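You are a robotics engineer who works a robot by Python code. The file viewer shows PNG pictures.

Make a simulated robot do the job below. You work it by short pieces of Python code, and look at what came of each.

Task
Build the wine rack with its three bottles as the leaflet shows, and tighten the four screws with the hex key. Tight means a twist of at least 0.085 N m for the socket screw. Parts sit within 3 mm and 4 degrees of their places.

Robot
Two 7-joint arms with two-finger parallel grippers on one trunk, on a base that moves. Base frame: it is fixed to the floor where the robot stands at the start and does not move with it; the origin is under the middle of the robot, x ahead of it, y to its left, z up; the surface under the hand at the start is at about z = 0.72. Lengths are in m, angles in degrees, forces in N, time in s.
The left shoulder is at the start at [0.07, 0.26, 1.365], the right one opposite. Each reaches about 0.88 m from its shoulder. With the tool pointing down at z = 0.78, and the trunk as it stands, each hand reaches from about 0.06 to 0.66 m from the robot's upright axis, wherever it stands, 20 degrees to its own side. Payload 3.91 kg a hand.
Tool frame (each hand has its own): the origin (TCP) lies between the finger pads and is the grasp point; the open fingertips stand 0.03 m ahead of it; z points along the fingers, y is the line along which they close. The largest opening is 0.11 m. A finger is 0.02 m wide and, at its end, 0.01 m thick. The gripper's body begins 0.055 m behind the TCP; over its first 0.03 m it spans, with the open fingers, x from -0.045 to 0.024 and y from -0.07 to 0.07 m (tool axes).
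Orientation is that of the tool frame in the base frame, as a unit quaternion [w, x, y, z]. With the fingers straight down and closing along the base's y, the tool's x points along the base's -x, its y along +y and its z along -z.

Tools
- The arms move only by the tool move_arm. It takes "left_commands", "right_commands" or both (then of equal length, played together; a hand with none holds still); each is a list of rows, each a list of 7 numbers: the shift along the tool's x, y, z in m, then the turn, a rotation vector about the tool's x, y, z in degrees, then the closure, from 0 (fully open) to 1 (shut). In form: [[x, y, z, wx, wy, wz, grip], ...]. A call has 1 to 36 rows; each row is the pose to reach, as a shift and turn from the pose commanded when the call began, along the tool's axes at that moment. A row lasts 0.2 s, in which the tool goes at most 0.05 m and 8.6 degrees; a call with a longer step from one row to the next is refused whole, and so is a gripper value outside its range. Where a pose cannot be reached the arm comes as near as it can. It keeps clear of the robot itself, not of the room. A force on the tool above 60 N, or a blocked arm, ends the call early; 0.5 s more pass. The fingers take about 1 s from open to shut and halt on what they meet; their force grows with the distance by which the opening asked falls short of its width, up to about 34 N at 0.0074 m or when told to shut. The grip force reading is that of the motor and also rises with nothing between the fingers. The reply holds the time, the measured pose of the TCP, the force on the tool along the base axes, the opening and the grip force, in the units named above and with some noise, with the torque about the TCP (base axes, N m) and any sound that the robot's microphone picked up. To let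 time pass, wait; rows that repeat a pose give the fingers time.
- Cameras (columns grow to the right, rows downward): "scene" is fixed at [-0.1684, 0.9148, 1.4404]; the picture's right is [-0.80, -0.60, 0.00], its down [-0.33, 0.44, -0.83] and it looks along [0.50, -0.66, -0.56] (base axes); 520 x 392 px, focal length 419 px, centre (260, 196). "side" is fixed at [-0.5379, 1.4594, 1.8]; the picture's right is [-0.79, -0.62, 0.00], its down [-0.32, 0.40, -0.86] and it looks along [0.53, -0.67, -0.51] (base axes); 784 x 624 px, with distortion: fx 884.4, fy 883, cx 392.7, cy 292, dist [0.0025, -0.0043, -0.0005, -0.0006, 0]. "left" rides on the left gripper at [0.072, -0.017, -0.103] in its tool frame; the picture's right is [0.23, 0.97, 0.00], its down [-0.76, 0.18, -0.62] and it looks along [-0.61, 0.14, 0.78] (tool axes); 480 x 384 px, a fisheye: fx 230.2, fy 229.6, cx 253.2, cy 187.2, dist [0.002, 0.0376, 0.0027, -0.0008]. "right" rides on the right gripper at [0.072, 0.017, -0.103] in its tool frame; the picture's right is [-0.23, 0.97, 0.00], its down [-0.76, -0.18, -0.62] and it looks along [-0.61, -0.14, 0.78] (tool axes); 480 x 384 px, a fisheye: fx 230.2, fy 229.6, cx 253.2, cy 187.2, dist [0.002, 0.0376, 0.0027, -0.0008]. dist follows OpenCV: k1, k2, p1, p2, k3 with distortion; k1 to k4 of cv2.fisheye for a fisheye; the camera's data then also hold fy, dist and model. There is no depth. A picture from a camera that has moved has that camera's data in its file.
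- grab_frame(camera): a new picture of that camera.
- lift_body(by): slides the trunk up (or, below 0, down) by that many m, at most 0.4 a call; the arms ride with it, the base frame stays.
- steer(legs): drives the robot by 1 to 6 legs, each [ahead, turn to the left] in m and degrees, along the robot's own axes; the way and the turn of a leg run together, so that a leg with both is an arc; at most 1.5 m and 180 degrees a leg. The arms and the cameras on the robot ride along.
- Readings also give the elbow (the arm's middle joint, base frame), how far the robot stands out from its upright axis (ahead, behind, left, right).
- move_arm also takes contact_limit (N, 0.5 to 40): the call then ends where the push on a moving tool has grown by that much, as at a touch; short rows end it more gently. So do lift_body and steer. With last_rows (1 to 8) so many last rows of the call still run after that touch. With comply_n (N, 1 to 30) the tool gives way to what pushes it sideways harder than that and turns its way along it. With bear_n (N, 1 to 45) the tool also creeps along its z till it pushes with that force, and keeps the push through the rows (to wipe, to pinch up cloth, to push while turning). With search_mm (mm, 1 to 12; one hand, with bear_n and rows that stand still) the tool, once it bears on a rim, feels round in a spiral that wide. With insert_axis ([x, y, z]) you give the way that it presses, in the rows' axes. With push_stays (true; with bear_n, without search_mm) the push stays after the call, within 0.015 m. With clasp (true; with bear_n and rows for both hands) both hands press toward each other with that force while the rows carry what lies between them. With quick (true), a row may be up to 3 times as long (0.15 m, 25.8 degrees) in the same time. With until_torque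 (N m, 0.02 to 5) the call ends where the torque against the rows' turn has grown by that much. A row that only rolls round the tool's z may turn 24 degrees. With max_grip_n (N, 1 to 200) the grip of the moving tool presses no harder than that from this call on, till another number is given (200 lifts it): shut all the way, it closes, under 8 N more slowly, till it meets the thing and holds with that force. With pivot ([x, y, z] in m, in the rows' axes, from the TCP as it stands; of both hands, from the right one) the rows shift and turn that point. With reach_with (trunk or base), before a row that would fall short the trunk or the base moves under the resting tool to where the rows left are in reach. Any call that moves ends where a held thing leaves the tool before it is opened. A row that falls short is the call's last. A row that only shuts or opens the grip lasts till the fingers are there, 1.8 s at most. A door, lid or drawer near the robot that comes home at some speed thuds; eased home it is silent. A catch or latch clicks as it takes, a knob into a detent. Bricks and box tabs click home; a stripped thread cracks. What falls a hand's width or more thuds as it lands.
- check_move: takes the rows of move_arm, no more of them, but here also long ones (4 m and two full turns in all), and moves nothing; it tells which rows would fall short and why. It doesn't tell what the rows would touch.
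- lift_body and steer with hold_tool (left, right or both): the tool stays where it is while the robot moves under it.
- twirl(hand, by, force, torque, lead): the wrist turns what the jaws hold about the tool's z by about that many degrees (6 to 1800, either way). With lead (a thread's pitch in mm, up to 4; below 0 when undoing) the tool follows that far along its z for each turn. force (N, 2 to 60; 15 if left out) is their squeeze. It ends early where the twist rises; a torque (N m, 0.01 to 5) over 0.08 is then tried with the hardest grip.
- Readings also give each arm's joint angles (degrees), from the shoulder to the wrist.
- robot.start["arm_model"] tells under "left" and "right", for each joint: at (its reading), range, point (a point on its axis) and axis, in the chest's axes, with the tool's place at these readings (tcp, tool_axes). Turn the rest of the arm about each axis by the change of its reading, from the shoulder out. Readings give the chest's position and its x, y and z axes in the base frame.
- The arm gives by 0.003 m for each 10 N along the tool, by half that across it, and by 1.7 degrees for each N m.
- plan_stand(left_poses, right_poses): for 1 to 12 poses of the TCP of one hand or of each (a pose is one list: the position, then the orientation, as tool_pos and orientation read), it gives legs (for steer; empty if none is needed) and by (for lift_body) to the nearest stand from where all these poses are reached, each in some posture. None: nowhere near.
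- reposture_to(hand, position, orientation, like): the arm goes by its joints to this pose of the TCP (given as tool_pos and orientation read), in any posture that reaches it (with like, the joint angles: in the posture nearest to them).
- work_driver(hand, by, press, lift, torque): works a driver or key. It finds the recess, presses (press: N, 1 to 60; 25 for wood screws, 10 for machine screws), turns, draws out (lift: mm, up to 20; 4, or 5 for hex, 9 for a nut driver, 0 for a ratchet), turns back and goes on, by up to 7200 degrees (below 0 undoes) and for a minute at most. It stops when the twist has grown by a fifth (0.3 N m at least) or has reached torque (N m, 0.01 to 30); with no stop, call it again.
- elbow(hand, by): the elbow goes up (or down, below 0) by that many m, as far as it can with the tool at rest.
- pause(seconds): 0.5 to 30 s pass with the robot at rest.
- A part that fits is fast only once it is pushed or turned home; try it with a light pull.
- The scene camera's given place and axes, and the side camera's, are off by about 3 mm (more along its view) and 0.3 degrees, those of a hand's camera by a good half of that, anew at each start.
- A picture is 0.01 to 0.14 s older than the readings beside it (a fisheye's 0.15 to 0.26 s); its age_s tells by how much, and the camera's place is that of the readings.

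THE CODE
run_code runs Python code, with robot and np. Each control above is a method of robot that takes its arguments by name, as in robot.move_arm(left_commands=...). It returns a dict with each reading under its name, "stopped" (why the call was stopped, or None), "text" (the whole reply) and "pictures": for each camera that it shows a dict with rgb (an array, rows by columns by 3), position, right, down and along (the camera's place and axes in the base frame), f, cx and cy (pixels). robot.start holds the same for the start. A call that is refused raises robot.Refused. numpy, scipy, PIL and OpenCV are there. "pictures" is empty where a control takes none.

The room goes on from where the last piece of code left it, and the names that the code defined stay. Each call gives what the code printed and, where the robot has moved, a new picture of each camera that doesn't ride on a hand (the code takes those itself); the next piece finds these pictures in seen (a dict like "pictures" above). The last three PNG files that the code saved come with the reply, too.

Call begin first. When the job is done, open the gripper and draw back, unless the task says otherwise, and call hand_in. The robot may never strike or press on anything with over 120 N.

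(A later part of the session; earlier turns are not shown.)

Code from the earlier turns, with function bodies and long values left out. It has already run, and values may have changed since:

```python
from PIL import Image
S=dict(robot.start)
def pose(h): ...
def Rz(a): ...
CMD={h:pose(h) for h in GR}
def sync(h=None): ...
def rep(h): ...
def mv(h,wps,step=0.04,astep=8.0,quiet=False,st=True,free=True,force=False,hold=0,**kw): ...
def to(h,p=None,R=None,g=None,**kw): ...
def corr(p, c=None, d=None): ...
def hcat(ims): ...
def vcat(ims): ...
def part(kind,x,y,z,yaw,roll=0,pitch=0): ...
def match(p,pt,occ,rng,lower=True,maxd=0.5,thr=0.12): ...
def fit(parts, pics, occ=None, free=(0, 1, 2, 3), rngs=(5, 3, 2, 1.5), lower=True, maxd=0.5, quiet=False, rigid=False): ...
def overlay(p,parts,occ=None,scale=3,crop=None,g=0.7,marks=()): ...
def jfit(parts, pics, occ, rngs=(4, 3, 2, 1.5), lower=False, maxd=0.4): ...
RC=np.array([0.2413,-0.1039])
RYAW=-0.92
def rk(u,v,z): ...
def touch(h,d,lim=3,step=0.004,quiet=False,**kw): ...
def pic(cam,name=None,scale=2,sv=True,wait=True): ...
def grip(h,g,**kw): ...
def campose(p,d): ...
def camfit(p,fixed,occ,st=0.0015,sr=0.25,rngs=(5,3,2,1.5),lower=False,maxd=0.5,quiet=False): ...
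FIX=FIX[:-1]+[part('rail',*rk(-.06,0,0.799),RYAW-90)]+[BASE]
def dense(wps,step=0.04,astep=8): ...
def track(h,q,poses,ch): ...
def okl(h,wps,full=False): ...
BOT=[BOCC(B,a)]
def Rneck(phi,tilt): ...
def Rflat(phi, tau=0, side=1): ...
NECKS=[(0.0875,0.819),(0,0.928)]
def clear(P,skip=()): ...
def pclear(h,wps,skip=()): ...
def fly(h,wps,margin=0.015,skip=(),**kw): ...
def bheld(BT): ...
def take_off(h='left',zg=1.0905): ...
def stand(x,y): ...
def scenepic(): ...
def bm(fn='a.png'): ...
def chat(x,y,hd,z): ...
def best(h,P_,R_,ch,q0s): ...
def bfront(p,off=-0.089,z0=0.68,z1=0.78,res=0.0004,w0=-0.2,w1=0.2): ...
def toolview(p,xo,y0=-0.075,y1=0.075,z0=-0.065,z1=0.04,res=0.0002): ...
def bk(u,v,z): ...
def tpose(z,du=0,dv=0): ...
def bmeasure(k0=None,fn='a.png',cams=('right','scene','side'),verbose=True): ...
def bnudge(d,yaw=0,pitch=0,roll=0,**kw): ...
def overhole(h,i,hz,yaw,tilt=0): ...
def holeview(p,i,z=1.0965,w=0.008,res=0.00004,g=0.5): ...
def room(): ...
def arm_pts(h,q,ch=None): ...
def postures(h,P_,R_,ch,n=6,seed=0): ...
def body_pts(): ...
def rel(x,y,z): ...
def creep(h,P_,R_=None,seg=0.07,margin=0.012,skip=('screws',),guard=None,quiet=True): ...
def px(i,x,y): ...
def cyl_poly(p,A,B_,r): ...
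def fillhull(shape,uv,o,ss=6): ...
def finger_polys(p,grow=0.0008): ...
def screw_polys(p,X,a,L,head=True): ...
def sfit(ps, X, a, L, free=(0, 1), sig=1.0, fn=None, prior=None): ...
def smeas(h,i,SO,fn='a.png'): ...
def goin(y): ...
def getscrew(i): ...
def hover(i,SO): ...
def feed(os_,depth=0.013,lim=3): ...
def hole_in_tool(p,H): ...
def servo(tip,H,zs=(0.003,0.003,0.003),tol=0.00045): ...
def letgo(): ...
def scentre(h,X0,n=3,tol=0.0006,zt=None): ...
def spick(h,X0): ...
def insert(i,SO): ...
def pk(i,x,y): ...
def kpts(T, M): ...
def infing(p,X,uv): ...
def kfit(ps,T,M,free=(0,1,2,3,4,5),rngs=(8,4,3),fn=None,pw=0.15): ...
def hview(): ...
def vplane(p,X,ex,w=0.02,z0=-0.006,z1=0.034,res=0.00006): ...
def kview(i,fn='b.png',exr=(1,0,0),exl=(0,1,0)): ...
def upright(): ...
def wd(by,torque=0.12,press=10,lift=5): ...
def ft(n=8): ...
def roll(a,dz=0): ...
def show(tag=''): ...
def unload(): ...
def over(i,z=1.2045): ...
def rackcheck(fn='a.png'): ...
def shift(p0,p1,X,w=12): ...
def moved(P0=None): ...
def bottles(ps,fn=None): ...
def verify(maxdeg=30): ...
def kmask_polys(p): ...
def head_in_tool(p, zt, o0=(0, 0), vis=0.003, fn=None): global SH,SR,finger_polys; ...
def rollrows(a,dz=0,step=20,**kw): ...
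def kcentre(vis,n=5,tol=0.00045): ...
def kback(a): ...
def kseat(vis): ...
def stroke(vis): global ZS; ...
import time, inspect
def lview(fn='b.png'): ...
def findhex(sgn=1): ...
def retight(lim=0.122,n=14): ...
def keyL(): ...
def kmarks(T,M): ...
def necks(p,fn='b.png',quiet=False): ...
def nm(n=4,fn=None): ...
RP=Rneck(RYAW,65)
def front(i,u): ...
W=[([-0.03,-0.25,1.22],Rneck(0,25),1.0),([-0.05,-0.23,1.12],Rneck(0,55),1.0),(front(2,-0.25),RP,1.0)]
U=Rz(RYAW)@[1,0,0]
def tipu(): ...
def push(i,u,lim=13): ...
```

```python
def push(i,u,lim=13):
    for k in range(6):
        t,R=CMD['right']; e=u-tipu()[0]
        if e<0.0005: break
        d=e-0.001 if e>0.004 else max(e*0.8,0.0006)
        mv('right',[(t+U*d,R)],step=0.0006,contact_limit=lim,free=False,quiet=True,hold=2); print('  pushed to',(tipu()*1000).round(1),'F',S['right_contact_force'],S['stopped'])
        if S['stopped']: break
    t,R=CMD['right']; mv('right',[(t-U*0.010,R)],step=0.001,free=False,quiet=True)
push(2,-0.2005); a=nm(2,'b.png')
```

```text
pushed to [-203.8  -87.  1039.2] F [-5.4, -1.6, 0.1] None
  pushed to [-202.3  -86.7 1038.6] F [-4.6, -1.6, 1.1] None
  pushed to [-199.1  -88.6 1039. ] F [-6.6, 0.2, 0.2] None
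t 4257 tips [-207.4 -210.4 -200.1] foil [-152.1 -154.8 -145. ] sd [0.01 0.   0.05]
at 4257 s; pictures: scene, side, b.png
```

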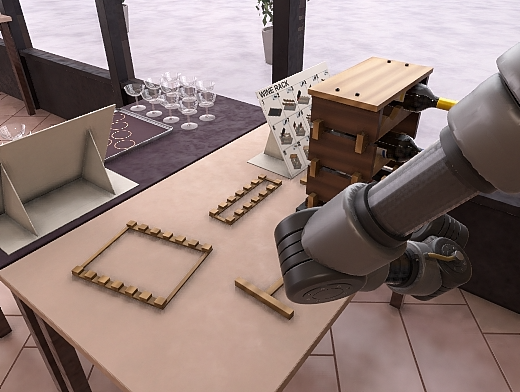

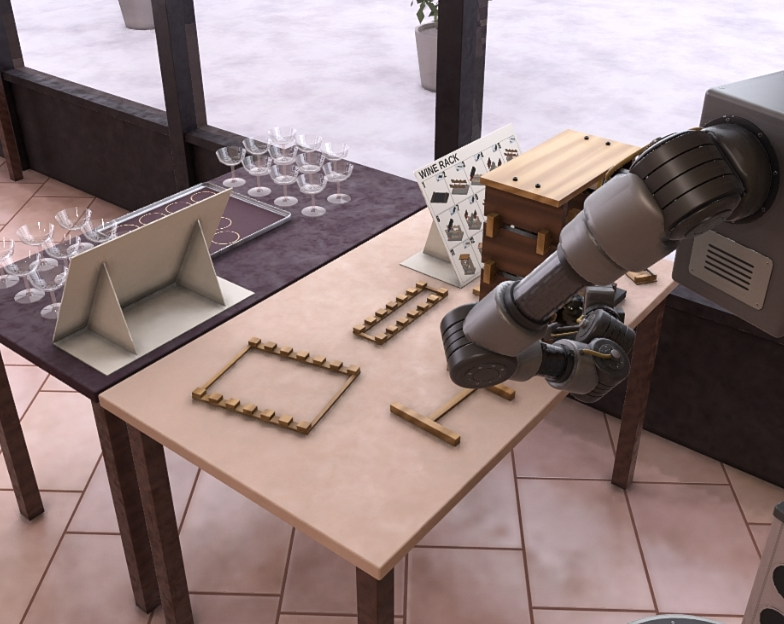

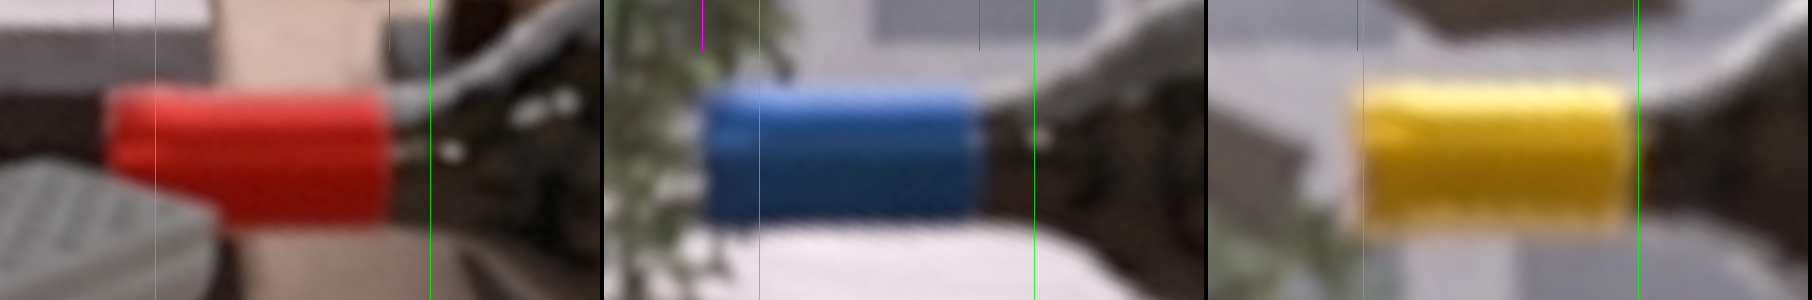

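```python
sync('right'); to('right',front(2,-0.245),RP,step=0.008)
creep('right',front(1,-0.245),RP,seg=0.05)
to('right',front(1,-0.218),RP,step=0.005,contact_limit=2); print(tipu(),clear(arm_pts('right',S['right_joint angles'])))
st=touch('right',U*0.012,lim=1.5,step=0.001); print(tipu()); a=nm(2,'b.png')
hcat([Image.fromarray(pic('right')['rgb']),Image.fromarray(pic('left')['rgb'])]).resize((1600,640)).save('a.png')
```

```text
r [-0.0367 -0.1884  1.0411] rpy [  0.13  64.84 179.13] F [-1.0, -0.3, 0.2] T [0.0, 0.0, -0.01] gap 0.0 gf 24.3 q [59, 70, -118, 124, 38, -30, -120] 
  at [-0.035 -0.099  0.932] pred (0.043, 'neck') arm (0.159, 'neck') elbow [-0.3333, -0.2883, 1.1749]
r [-0.009  -0.0996  0.9333] rpy [  0.04  64.84 179.21] F [-0.2, -0.7, 0.7] T [0.01, -0.01, 0.0] gap 0.0 gf 24.0 q [44, 48, -117, 109, 55, -34, -129] 
[-0.2189  0.0003  0.9296] (0.136, 'neck')
  ! stopped in row 11 (right hand): the force on the tool changed by as much as was asked; the commanded pose now lies on the row's line, as far along as the tool got []
touch [-0.0007 -0.0998  0.9325] [0.5, 0.1, -0.7] -> r [-0.0007 -0.0998  0.9325] rpy [ -0.19  65.25 179.06] F [0.6, 0.2, 0.2] T [-0.01, -0.01, 0.0] gap 0.0 gf 23.9 q [45, 47, -118, 107, 55, -34, -128] 
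[-0.2106  0.0003  0.929 ]
t 4272 tips [-207.5 -210.5 -200.1] foil [-152.3 -154.8 -145. ] sd [0.   0.06 0.11]
at 4273 s; pictures: scene, side, b.png, a.png
```

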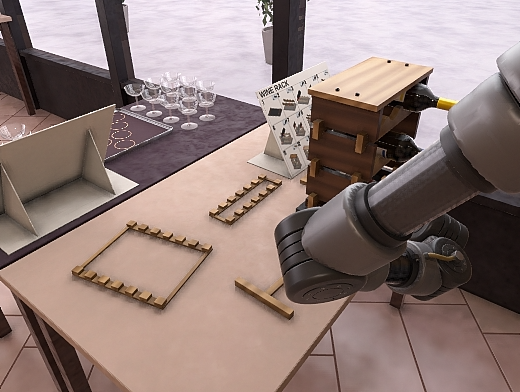

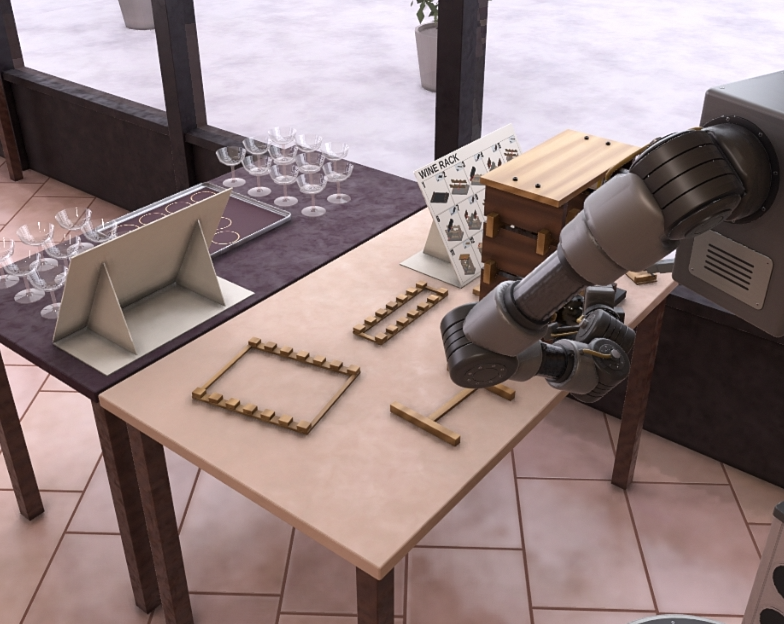

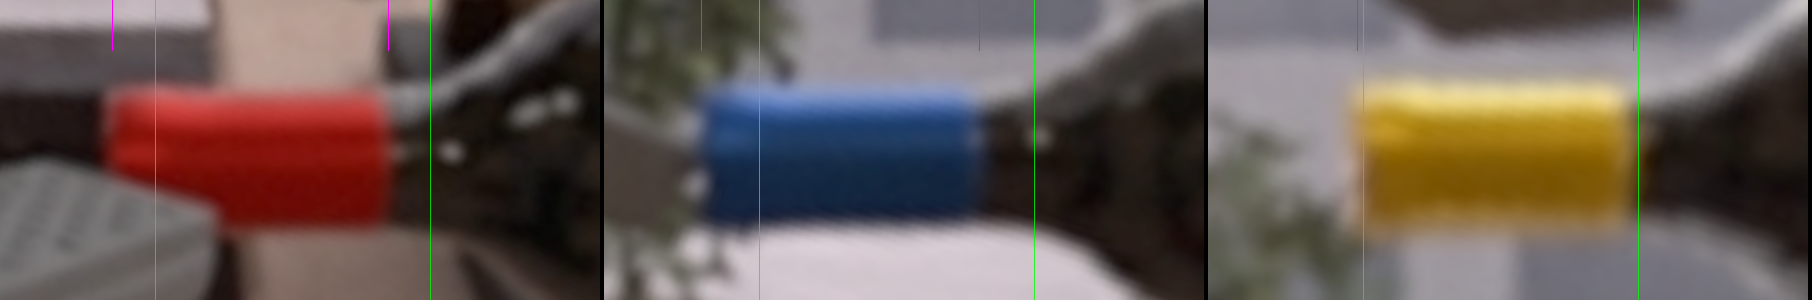

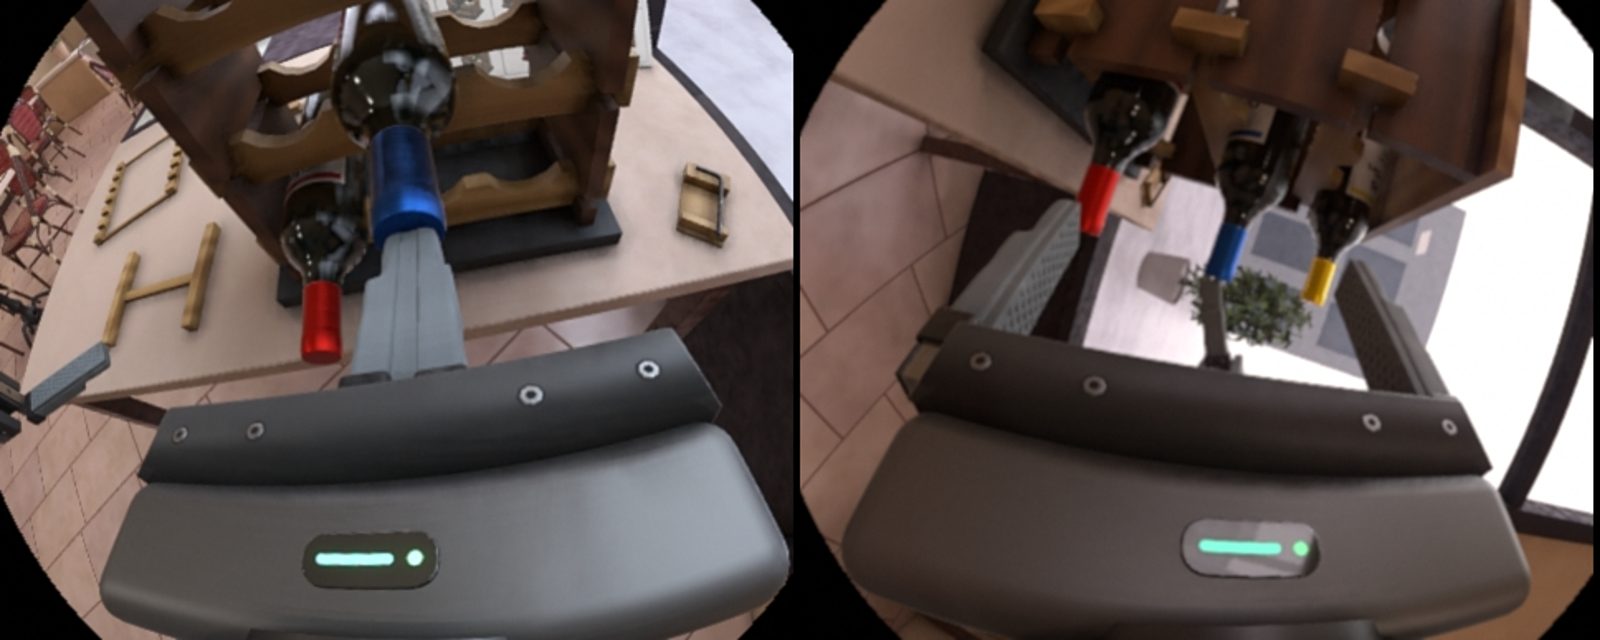

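```python
push(1,-0.2003); a=nm(2,'b.png')
```

```text
pushed to [-203.6    0.3  928.1] F [-6.8, -0.2, 1.8] None
  pushed to [-201.9   -1.   929.6] F [-5.2, -0.1, -0.6] None
  pushed to [-199.9   -0.6  928.2] F [-7.0, 0.0, 1.8] None
t 4287 tips [-207.5 -200.1 -200.1] foil [-152.2 -145.  -145. ] sd [0.08 0.02 0.05]
at 4287 s; pictures: scene, side, b.png
```

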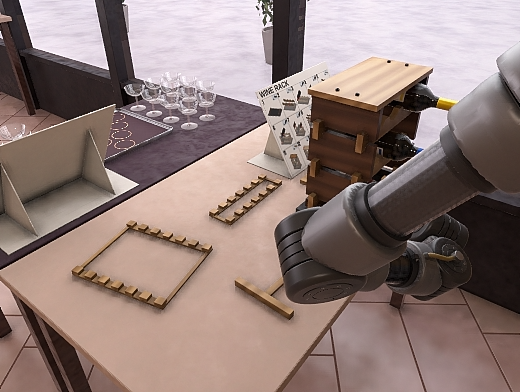

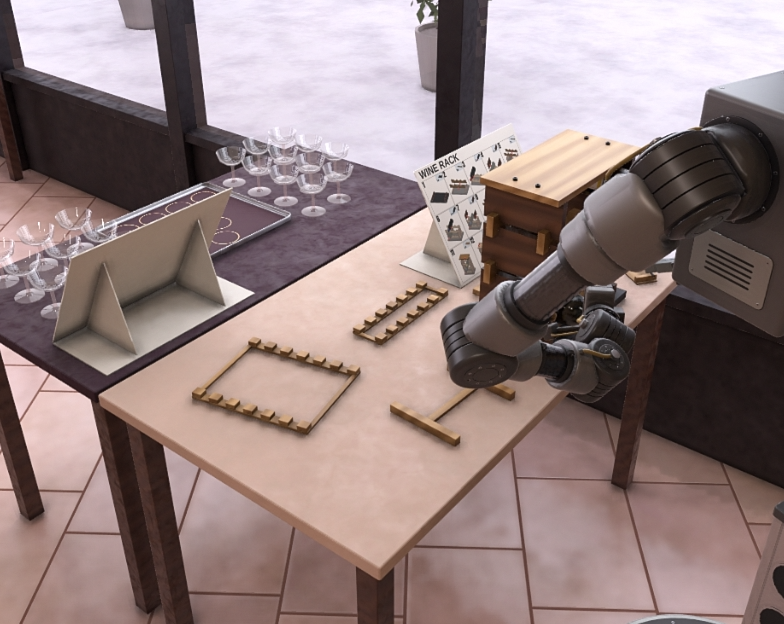

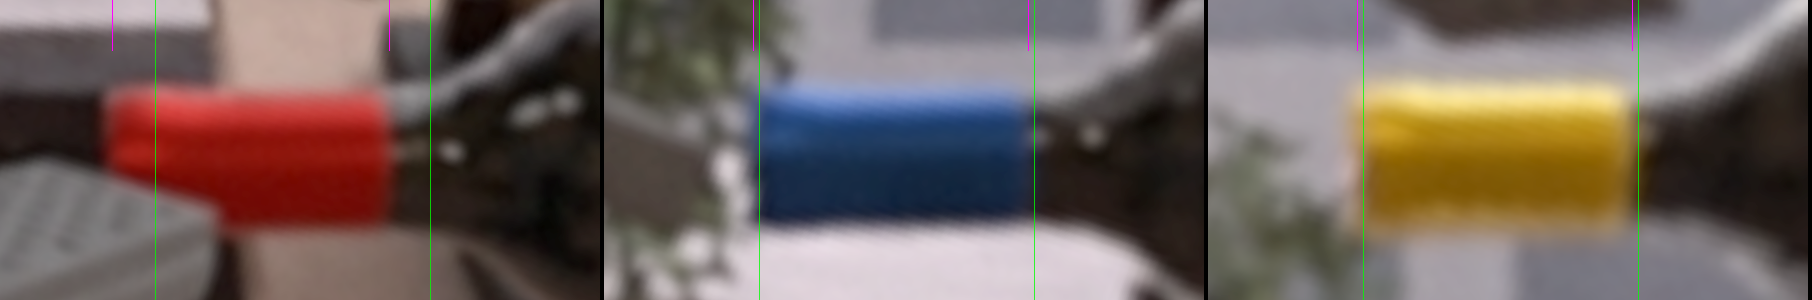

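```python
sync('right'); to('right',front(1,-0.245),RP,step=0.008)
creep('right',front(0,-0.245),RP,seg=0.05)
to('right',front(0,-0.216),RP,step=0.005,contact_limit=2); print(tipu(),clear(arm_pts('right',S['right_joint angles'])))
st=touch('right',U*0.012,lim=1.5,step=0.001); print(tipu()); a=nm(2,'b.png')
hcat([Image.fromarray(pic('right')['rgb']),Image.fromarray(pic('left')['rgb'])]).resize((1600,640)).save('a.png')
```

```text
r [-0.0349 -0.0986  0.9306] rpy [  0.27  65.25 179.35] F [0.0, -1.3, 0.3] T [0.01, 0.03, -0.01] gap 0.0 gf 23.6 q [41, 50, -118, 111, 60, -32, -133] 
  at [-0.034 -0.012  0.823] pred (0.043, 'neck') arm (0.161, 'neck') elbow [-0.3129, -0.1894, 1.0825]
r [-0.0043 -0.0126  0.8228] rpy [ -0.7   64.83 178.47] F [-0.5, 0.0, 0.4] T [0.01, 0.01, 0.02] gap 0.0 gf 23.7 q [32, 30, -115, 85, 60, -31, -127] 
[-0.2156  0.0874  0.8191] (0.132, 'neck')
  ! stopped in row 10 (right hand): the force on the tool changed by as much as was asked; the commanded pose now lies on the row's line, as far along as the tool got []
touch [ 0.0025 -0.0119  0.8225] [-0.6, -0.2, 0.4] -> r [ 0.0025 -0.0118  0.8225] rpy [ -0.7   64.83 178.47] F [0.1, 0.6, 0.0] T [0.0, 0.05, 0.02] gap 0.0 gf 23.8 q [32, 29, -114, 85, 59, -31, -126] 
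[-0.2088  0.0883  0.8188]
t 4302 tips [-207.3 -200.2 -200.3] foil [-152.1 -145.2 -145.2] sd [0.03 0.06 0.16]
at 4303 s; pictures: scene, side, b.png, a.png
```

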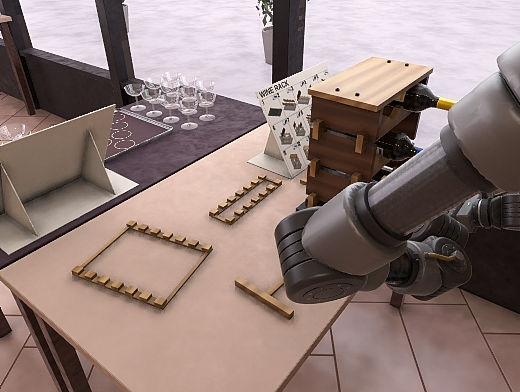

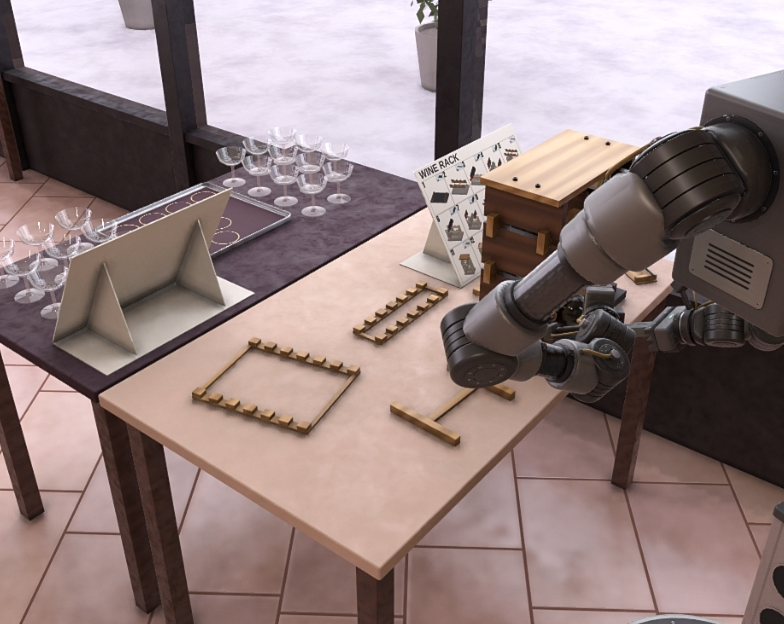

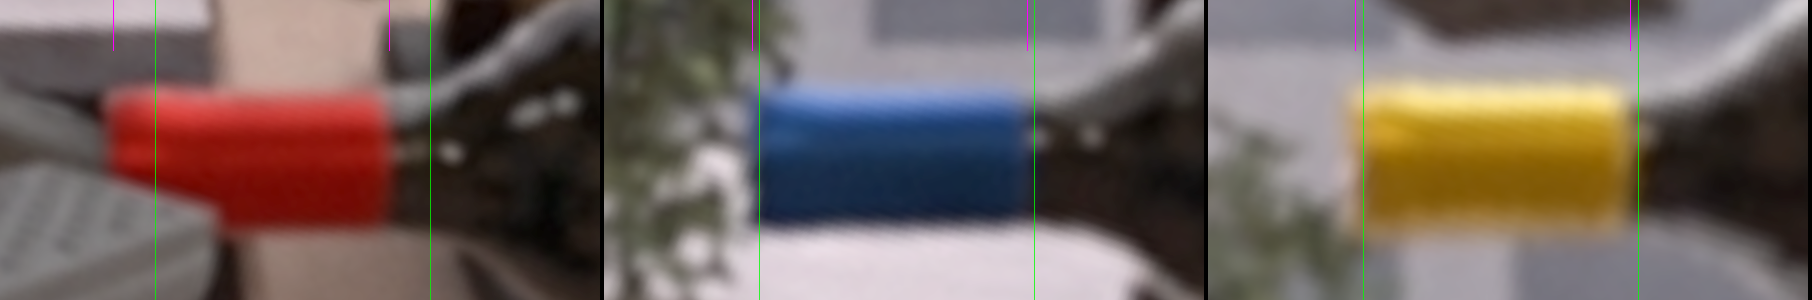

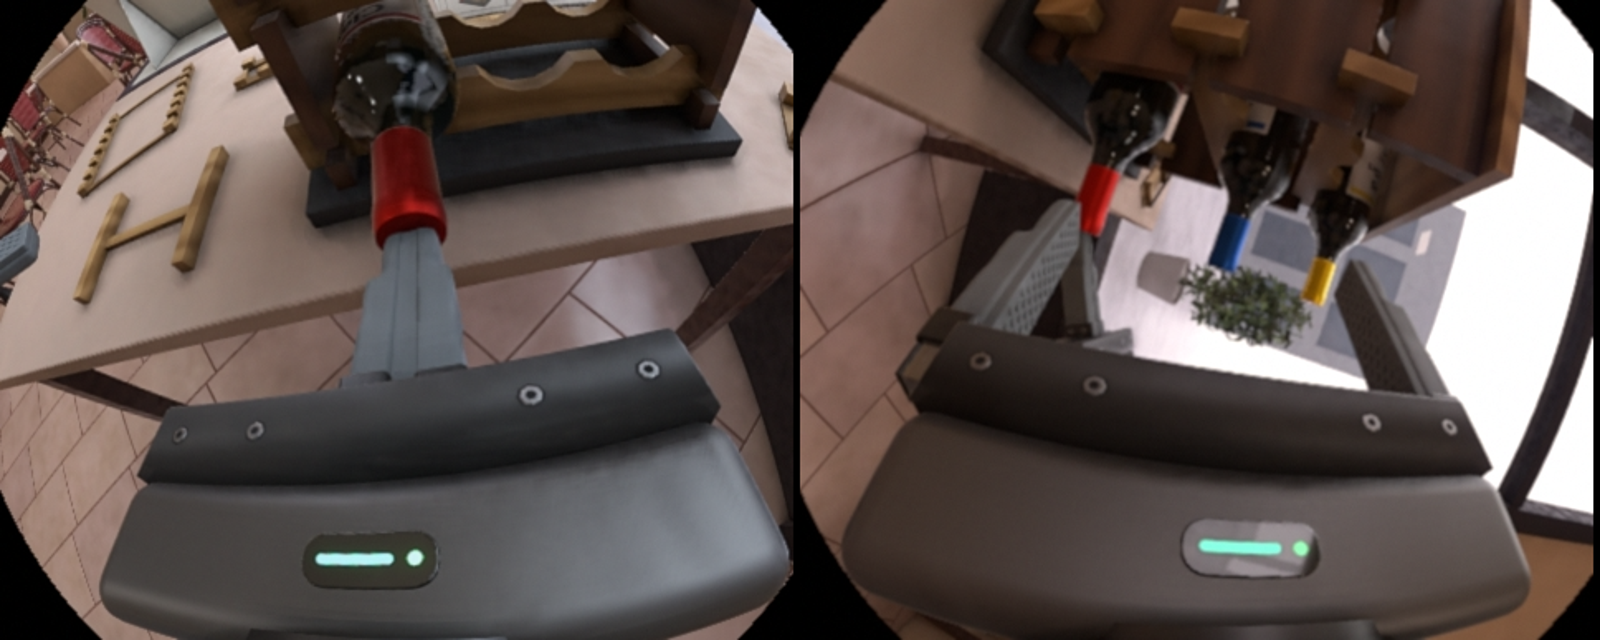

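```python
push(0,-0.2003); a=nm(2,'b.png')
```

```text
pushed to [-204.4   87.1  819.9] F [-6.7, -0.8, 0.6] None
  pushed to [-202.    89.3  819.6] F [-5.1, -1.1, -0.7] None
  pushed to [-198.6   88.5  820.7] F [-5.0, 1.5, -0.1] None
t 4317 tips [-198.3 -200.6 -200.5] foil [-142.1 -145.8 -145.6] sd [0.03 0.08 0.03]
at 4317 s; pictures: scene, side, b.png
```

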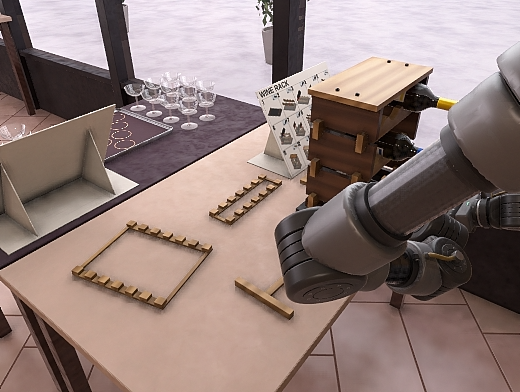

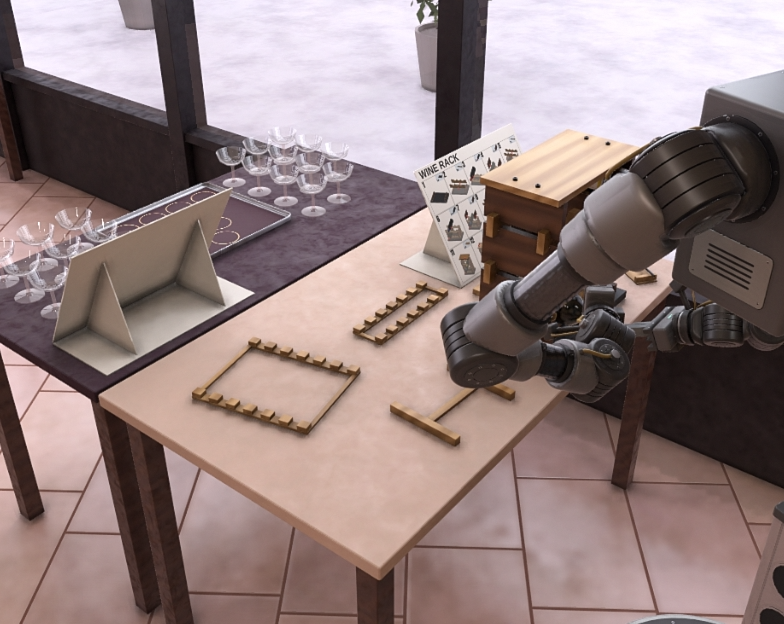

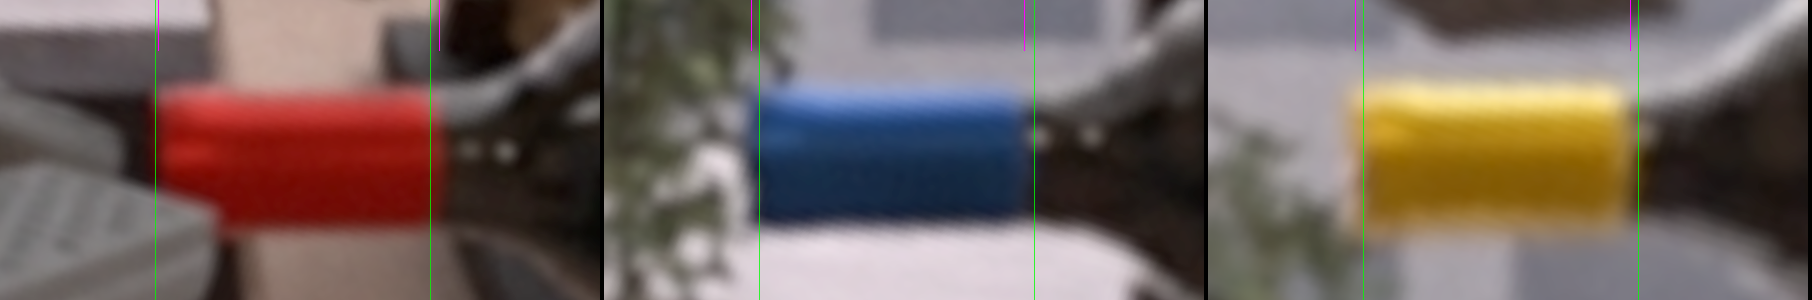

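```python
sync('right'); to('right',front(0,-0.26),RP,step=0.008); grip('right',0.0)
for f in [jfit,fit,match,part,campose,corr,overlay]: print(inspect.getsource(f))
for i,k in enumerate(FIX): print(i,{a:(b if a!='x' else np.round(b,4)) for a,b in k.items() if a in('x','name','kind')}, (Rz(-RYAW)@(k['x'][:3]-np.r_[RC,0])*1000).round(1), list(k.keys()))
```

```text
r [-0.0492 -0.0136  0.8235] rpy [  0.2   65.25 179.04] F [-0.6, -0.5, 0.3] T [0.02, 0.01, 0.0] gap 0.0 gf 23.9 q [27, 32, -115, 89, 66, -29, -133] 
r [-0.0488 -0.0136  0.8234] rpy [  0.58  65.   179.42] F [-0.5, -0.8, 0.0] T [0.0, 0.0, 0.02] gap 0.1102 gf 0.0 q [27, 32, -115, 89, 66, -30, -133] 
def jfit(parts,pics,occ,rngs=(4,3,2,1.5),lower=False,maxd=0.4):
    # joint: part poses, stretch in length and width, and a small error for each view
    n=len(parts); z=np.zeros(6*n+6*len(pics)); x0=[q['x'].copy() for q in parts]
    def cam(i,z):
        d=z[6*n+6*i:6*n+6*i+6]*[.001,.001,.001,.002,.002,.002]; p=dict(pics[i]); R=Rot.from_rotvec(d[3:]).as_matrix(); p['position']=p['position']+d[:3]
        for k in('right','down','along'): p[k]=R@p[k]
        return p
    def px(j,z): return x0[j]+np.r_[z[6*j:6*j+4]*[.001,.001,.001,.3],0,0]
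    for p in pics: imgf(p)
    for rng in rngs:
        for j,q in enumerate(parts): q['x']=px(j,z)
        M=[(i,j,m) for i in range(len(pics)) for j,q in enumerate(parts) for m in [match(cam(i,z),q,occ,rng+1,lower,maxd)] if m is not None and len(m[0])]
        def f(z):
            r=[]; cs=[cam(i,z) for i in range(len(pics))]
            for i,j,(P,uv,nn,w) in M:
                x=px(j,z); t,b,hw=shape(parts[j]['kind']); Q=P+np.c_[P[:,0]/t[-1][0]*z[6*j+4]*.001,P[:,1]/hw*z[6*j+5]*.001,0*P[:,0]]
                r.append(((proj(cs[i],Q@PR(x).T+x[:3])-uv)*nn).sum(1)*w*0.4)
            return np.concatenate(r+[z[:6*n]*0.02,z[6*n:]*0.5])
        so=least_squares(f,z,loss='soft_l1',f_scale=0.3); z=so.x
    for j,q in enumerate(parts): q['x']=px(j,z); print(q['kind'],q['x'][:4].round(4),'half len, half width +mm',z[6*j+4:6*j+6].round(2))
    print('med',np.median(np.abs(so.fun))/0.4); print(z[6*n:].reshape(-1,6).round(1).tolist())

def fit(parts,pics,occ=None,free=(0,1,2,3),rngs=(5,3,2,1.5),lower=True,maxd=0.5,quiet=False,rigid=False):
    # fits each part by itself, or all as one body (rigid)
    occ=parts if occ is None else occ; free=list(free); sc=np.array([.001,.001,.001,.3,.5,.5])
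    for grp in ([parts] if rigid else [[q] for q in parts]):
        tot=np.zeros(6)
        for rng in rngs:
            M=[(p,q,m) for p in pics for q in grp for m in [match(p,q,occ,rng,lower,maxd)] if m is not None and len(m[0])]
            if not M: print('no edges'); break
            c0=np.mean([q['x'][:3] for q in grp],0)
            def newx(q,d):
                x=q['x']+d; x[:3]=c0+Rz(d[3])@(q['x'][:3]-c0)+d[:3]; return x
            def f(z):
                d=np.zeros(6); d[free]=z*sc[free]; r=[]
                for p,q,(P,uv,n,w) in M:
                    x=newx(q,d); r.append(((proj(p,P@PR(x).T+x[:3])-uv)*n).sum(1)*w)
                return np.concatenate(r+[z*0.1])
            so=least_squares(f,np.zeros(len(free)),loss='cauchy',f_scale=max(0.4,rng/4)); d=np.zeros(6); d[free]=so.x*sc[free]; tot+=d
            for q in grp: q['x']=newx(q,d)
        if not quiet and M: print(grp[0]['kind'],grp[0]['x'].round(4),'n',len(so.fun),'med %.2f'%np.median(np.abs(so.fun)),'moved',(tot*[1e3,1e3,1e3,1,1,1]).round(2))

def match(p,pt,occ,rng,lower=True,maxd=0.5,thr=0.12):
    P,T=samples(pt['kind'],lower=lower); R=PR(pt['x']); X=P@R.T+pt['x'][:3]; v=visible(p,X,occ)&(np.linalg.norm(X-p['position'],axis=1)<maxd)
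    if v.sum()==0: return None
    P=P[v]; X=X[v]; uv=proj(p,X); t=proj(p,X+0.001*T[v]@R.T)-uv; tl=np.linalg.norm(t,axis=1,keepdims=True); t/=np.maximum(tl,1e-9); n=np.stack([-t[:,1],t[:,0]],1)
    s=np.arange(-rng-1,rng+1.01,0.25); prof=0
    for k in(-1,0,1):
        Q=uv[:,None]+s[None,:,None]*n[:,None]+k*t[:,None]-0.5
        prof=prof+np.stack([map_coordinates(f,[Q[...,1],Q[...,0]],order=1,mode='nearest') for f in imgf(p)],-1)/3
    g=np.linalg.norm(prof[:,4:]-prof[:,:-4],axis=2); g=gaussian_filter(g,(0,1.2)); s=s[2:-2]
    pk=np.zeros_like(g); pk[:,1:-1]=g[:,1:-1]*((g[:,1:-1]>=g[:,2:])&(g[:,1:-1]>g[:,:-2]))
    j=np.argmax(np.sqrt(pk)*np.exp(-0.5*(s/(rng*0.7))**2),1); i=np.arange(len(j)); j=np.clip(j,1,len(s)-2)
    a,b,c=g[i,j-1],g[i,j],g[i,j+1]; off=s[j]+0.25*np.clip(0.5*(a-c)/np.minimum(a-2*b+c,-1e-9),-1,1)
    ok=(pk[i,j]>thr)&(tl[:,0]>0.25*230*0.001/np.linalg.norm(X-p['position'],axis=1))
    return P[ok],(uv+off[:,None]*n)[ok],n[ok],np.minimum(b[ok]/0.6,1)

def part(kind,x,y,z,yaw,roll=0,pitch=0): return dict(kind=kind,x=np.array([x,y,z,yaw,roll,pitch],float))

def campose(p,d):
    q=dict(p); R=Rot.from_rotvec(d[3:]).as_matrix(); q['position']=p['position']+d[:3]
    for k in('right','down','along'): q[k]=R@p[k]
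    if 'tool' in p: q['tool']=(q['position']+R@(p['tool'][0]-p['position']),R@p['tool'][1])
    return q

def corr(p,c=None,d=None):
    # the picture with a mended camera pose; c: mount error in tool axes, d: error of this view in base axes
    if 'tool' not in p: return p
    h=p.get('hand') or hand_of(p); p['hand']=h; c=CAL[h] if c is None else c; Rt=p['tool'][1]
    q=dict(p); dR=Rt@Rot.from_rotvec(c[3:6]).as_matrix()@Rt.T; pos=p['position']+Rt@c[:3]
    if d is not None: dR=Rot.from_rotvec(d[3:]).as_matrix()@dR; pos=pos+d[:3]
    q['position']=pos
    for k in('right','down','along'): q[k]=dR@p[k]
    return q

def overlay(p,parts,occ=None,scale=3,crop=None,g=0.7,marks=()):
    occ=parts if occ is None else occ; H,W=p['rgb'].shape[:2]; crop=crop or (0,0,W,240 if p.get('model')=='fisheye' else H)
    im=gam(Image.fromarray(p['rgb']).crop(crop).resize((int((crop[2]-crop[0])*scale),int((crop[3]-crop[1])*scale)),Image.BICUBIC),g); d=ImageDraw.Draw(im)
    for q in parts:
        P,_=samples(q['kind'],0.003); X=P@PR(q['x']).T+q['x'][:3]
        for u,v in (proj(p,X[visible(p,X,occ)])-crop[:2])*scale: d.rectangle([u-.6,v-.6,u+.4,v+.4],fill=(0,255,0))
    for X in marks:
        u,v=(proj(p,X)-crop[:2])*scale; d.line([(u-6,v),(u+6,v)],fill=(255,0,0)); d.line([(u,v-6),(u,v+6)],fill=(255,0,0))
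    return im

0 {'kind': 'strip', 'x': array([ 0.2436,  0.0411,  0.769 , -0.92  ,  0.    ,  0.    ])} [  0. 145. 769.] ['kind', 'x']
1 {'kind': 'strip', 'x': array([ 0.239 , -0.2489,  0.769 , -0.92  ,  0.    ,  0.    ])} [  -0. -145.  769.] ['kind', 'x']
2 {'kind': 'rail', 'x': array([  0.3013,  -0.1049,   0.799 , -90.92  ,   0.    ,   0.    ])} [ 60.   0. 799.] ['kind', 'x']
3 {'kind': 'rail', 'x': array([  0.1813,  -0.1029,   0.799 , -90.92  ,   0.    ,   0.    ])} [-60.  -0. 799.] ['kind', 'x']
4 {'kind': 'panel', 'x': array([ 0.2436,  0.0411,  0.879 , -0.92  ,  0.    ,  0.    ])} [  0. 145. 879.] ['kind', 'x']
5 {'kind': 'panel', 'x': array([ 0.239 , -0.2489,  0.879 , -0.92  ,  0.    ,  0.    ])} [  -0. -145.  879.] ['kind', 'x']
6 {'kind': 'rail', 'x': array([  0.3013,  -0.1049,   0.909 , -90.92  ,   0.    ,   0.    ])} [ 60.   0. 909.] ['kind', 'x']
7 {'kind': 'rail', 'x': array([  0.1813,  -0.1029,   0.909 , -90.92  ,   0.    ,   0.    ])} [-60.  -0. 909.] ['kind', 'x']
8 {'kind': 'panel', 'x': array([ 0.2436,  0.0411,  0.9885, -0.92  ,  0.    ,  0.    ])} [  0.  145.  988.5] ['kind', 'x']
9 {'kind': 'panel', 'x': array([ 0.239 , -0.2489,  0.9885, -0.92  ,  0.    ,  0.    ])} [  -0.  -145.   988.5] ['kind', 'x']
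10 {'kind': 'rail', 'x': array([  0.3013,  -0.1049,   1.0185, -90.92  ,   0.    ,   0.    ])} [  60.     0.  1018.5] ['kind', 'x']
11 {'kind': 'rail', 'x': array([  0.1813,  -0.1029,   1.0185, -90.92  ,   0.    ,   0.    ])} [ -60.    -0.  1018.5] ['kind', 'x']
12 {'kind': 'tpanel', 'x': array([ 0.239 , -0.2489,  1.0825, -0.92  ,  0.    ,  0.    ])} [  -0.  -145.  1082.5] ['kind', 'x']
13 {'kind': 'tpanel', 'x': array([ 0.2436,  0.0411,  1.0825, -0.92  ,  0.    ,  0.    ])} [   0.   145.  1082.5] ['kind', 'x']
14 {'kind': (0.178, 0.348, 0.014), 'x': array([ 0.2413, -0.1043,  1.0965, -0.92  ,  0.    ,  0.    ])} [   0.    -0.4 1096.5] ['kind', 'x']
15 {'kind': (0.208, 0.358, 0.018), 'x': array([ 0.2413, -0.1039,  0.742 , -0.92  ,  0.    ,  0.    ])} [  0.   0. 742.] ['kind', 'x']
at 4322 s; pictures: scene, side
```

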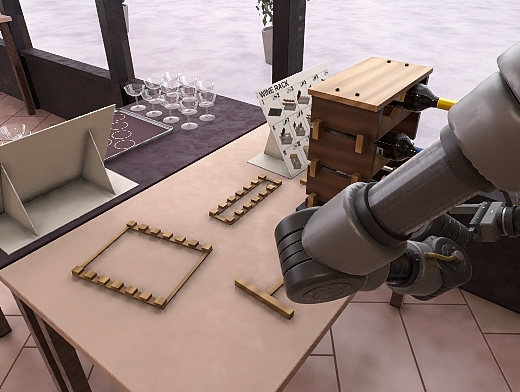

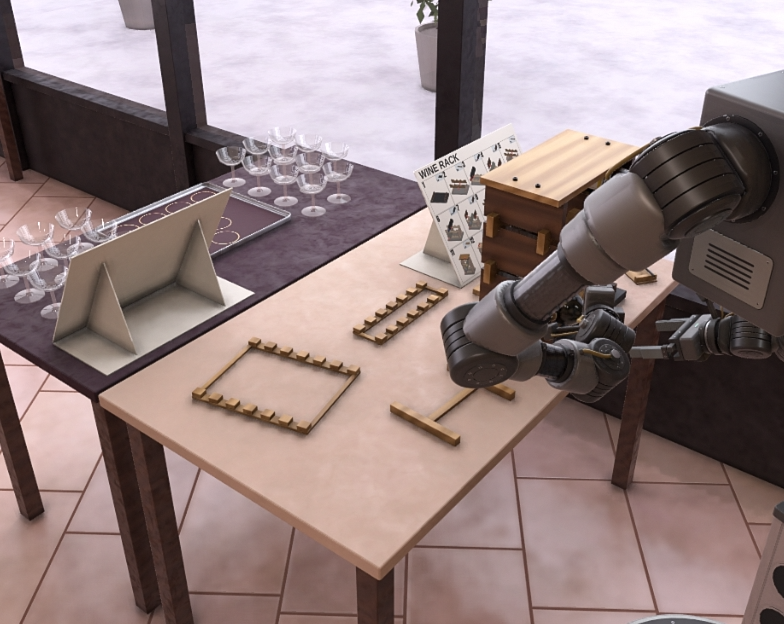

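```python
SV=[pic('left'),pic('right')]
for P_,R_ in [([-0.09,-0.10,0.90],Rneck(0,80)),([-0.09,-0.14,1.02],Rneck(0,85))]:
    print(okl('right',[(P_,R_)])); creep('right',P_,R_,margin=0.03); SV.append(pic('right'))
for P_,R_ in [([0.16,0.22,0.95],Rflat(-58,15,1)),([0.33,0.21,1.0],Rflat(-80,20,1))]:
    print(okl('left',[(P_,R_)])); creep('left',P_,R_,margin=0.03); SV.append(pic('left'))
vcat([hcat([overlay(camfit(p,FIX,FIX+BOT,quiet=True),FIX,FIX+BOT,scale=1.9) for p in SV[i:i+2]]) for i in (2,4)]).save('a.png')
```

```text
3 rows: every row is in reach
  at [-0.09 -0.1   0.9 ] pred (0.106, 'neck') arm (0.22, 'neck') elbow [-0.4036, -0.2473, 1.1182]
3 rows: every row is in reach
  at [-0.09 -0.14  1.02] pred (0.094, 'neck') arm (0.225, 'neck') elbow [-0.426, -0.3052, 1.1918]
3 rows: every row is in reach
  at [0.16 0.22 0.95] pred (0.104, 'rack') arm (0.21, 'stand') elbow [0.0604, 0.6272, 1.158]
4 rows: every row is in reach
  at [0.33 0.21 1.  ] pred (0.087, 'rack') arm (0.223, 'rack') elbow [0.1292, 0.5737, 1.2436]
at 4344 s; pictures: scene, side, a.png
```

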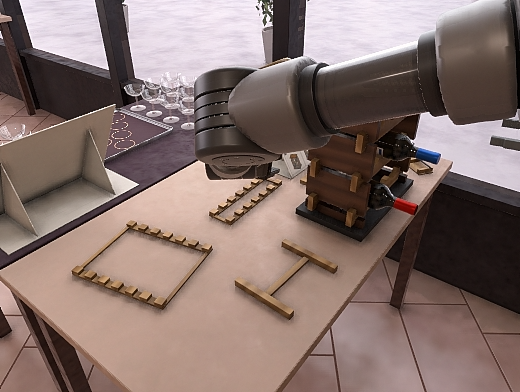

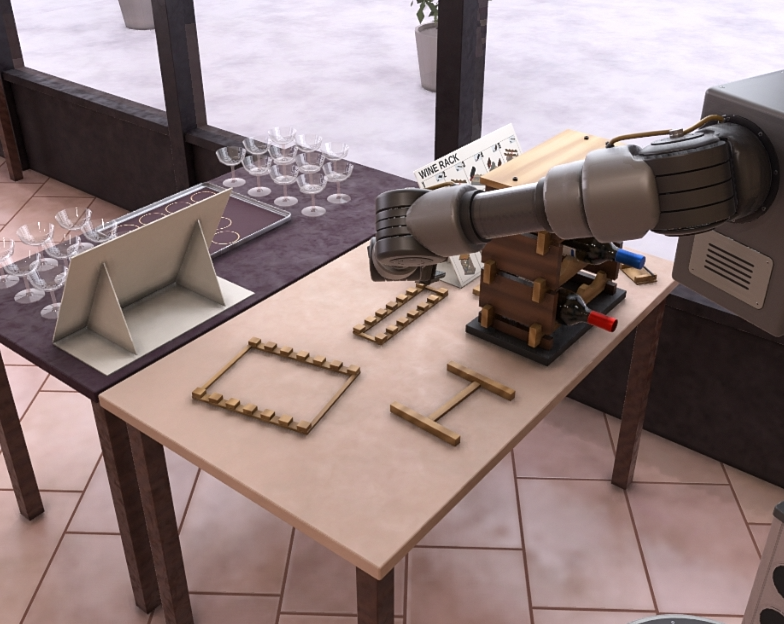

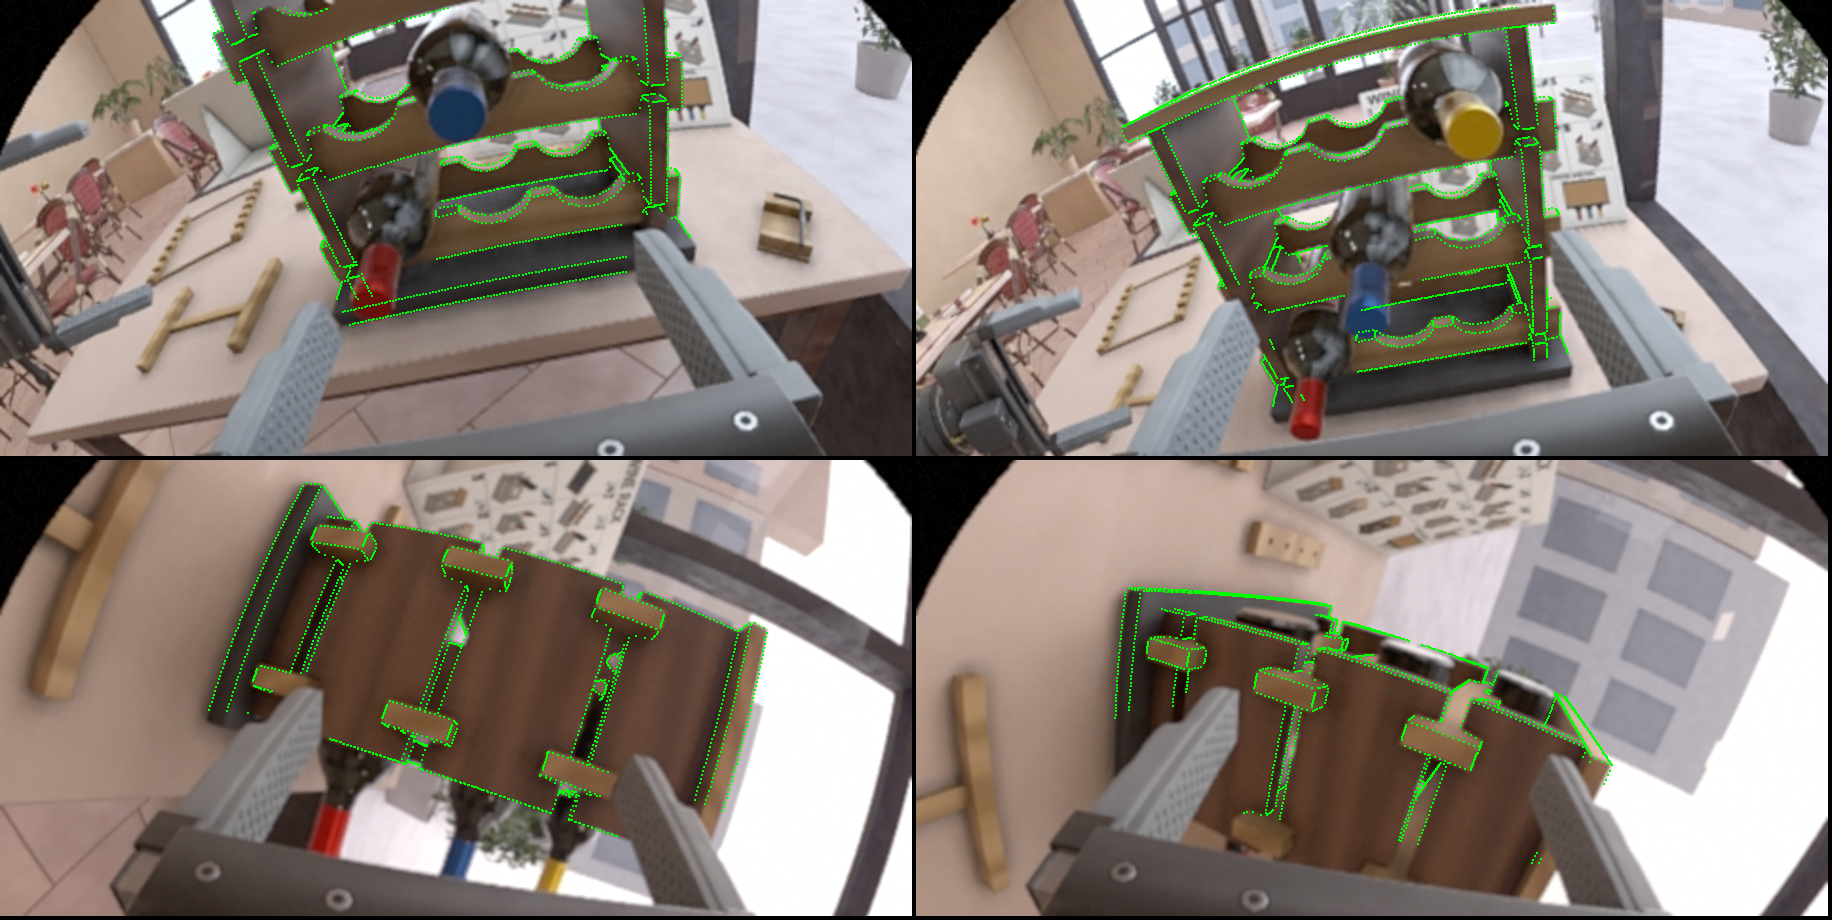

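```python
rep('right')
for W in [[([-0.06,-0.24,0.98],Rflat(-5,15,-1)),([0.0,-0.32,0.95],Rflat(5,15,-1))]]:
    print(pclear('right',W),okl('right',W,True))
    q=np.array(S['right_joint angles'])
    m,qs=track('right',q,dense([CMD['right']]+W,0.03,8),None); print(m,np.round(qs[-1]) if qs else None)
```

```text
r [-0.091  -0.14    1.0211] rpy [   2.86   85.05 -177.22] F [-0.4, -0.3, 0.6] T [-0.03, -0.02, -0.02] gap 0.1102 gf 0.2 q [26, 61, -105, 119, 70, -7, -143] 
(0.055, 'neck') 14 rows: every row is in reach
24.887128136673823 [ 14.  58. -52.  80.  14.  15. -31.]
at 4344 s; pictures: scene, side
```

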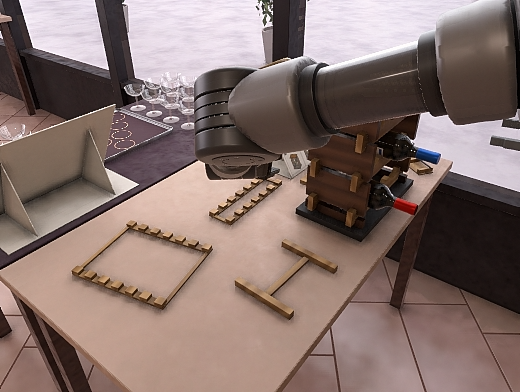

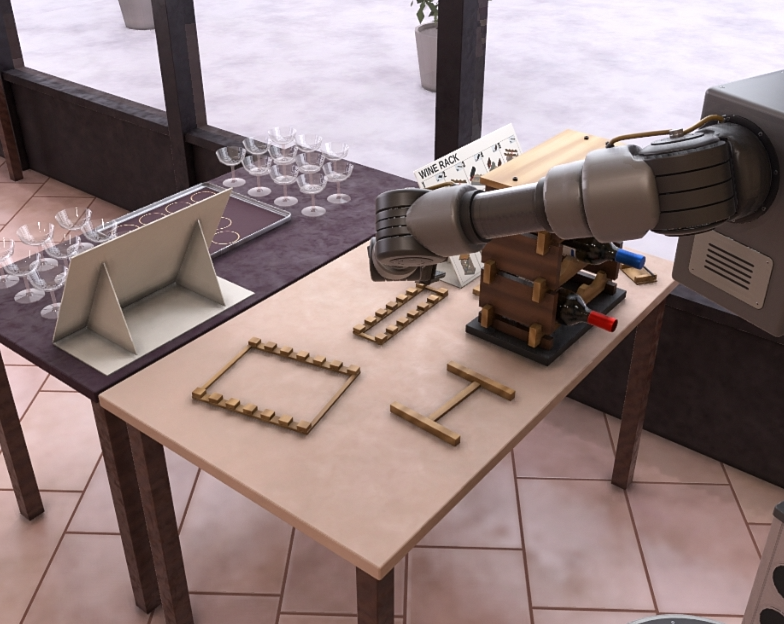

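```python
fly('right',[([-0.09,-0.22,1.0],Rflat(-5,15,-1))],margin=0.04,step=0.02); SV.append(pic('right')); print(clear(body_pts()),S['right_elbow'])
creep('right',[0.0,-0.32,0.95],Rflat(5,15,-1),margin=0.03); SV.append(pic('right'))
W=[([0.08,-0.385,0.95],Rflat(25,20,-1))]; print(pclear('right',W),okl('right',W,True))
hcat([overlay(camfit(p,FIX,FIX+BOT,quiet=True),FIX,FIX+BOT,scale=1.9) for p in SV[-2:]]).save('a.png')
```

```text
r [-0.0886 -0.2209  1.0017] rpy [-74.93   0.09  84.92] F [0.3, -0.4, 0.4] T [-0.01, -0.03, -0.05] gap 0.1102 gf 0.1 q [27, 70, -98, 114, 56, -14, -39] 
(0.08, 'neck') [-0.4517, -0.3269, 1.2388]
  at [ 0.   -0.32  0.95] pred (0.099, 'shoulder') arm (0.174, 'neck') elbow [-0.3848, -0.3196, 1.2172]
(0.081, 'rack') 3 rows: every row is in reach
at 4354 s; pictures: scene, side, a.png
```

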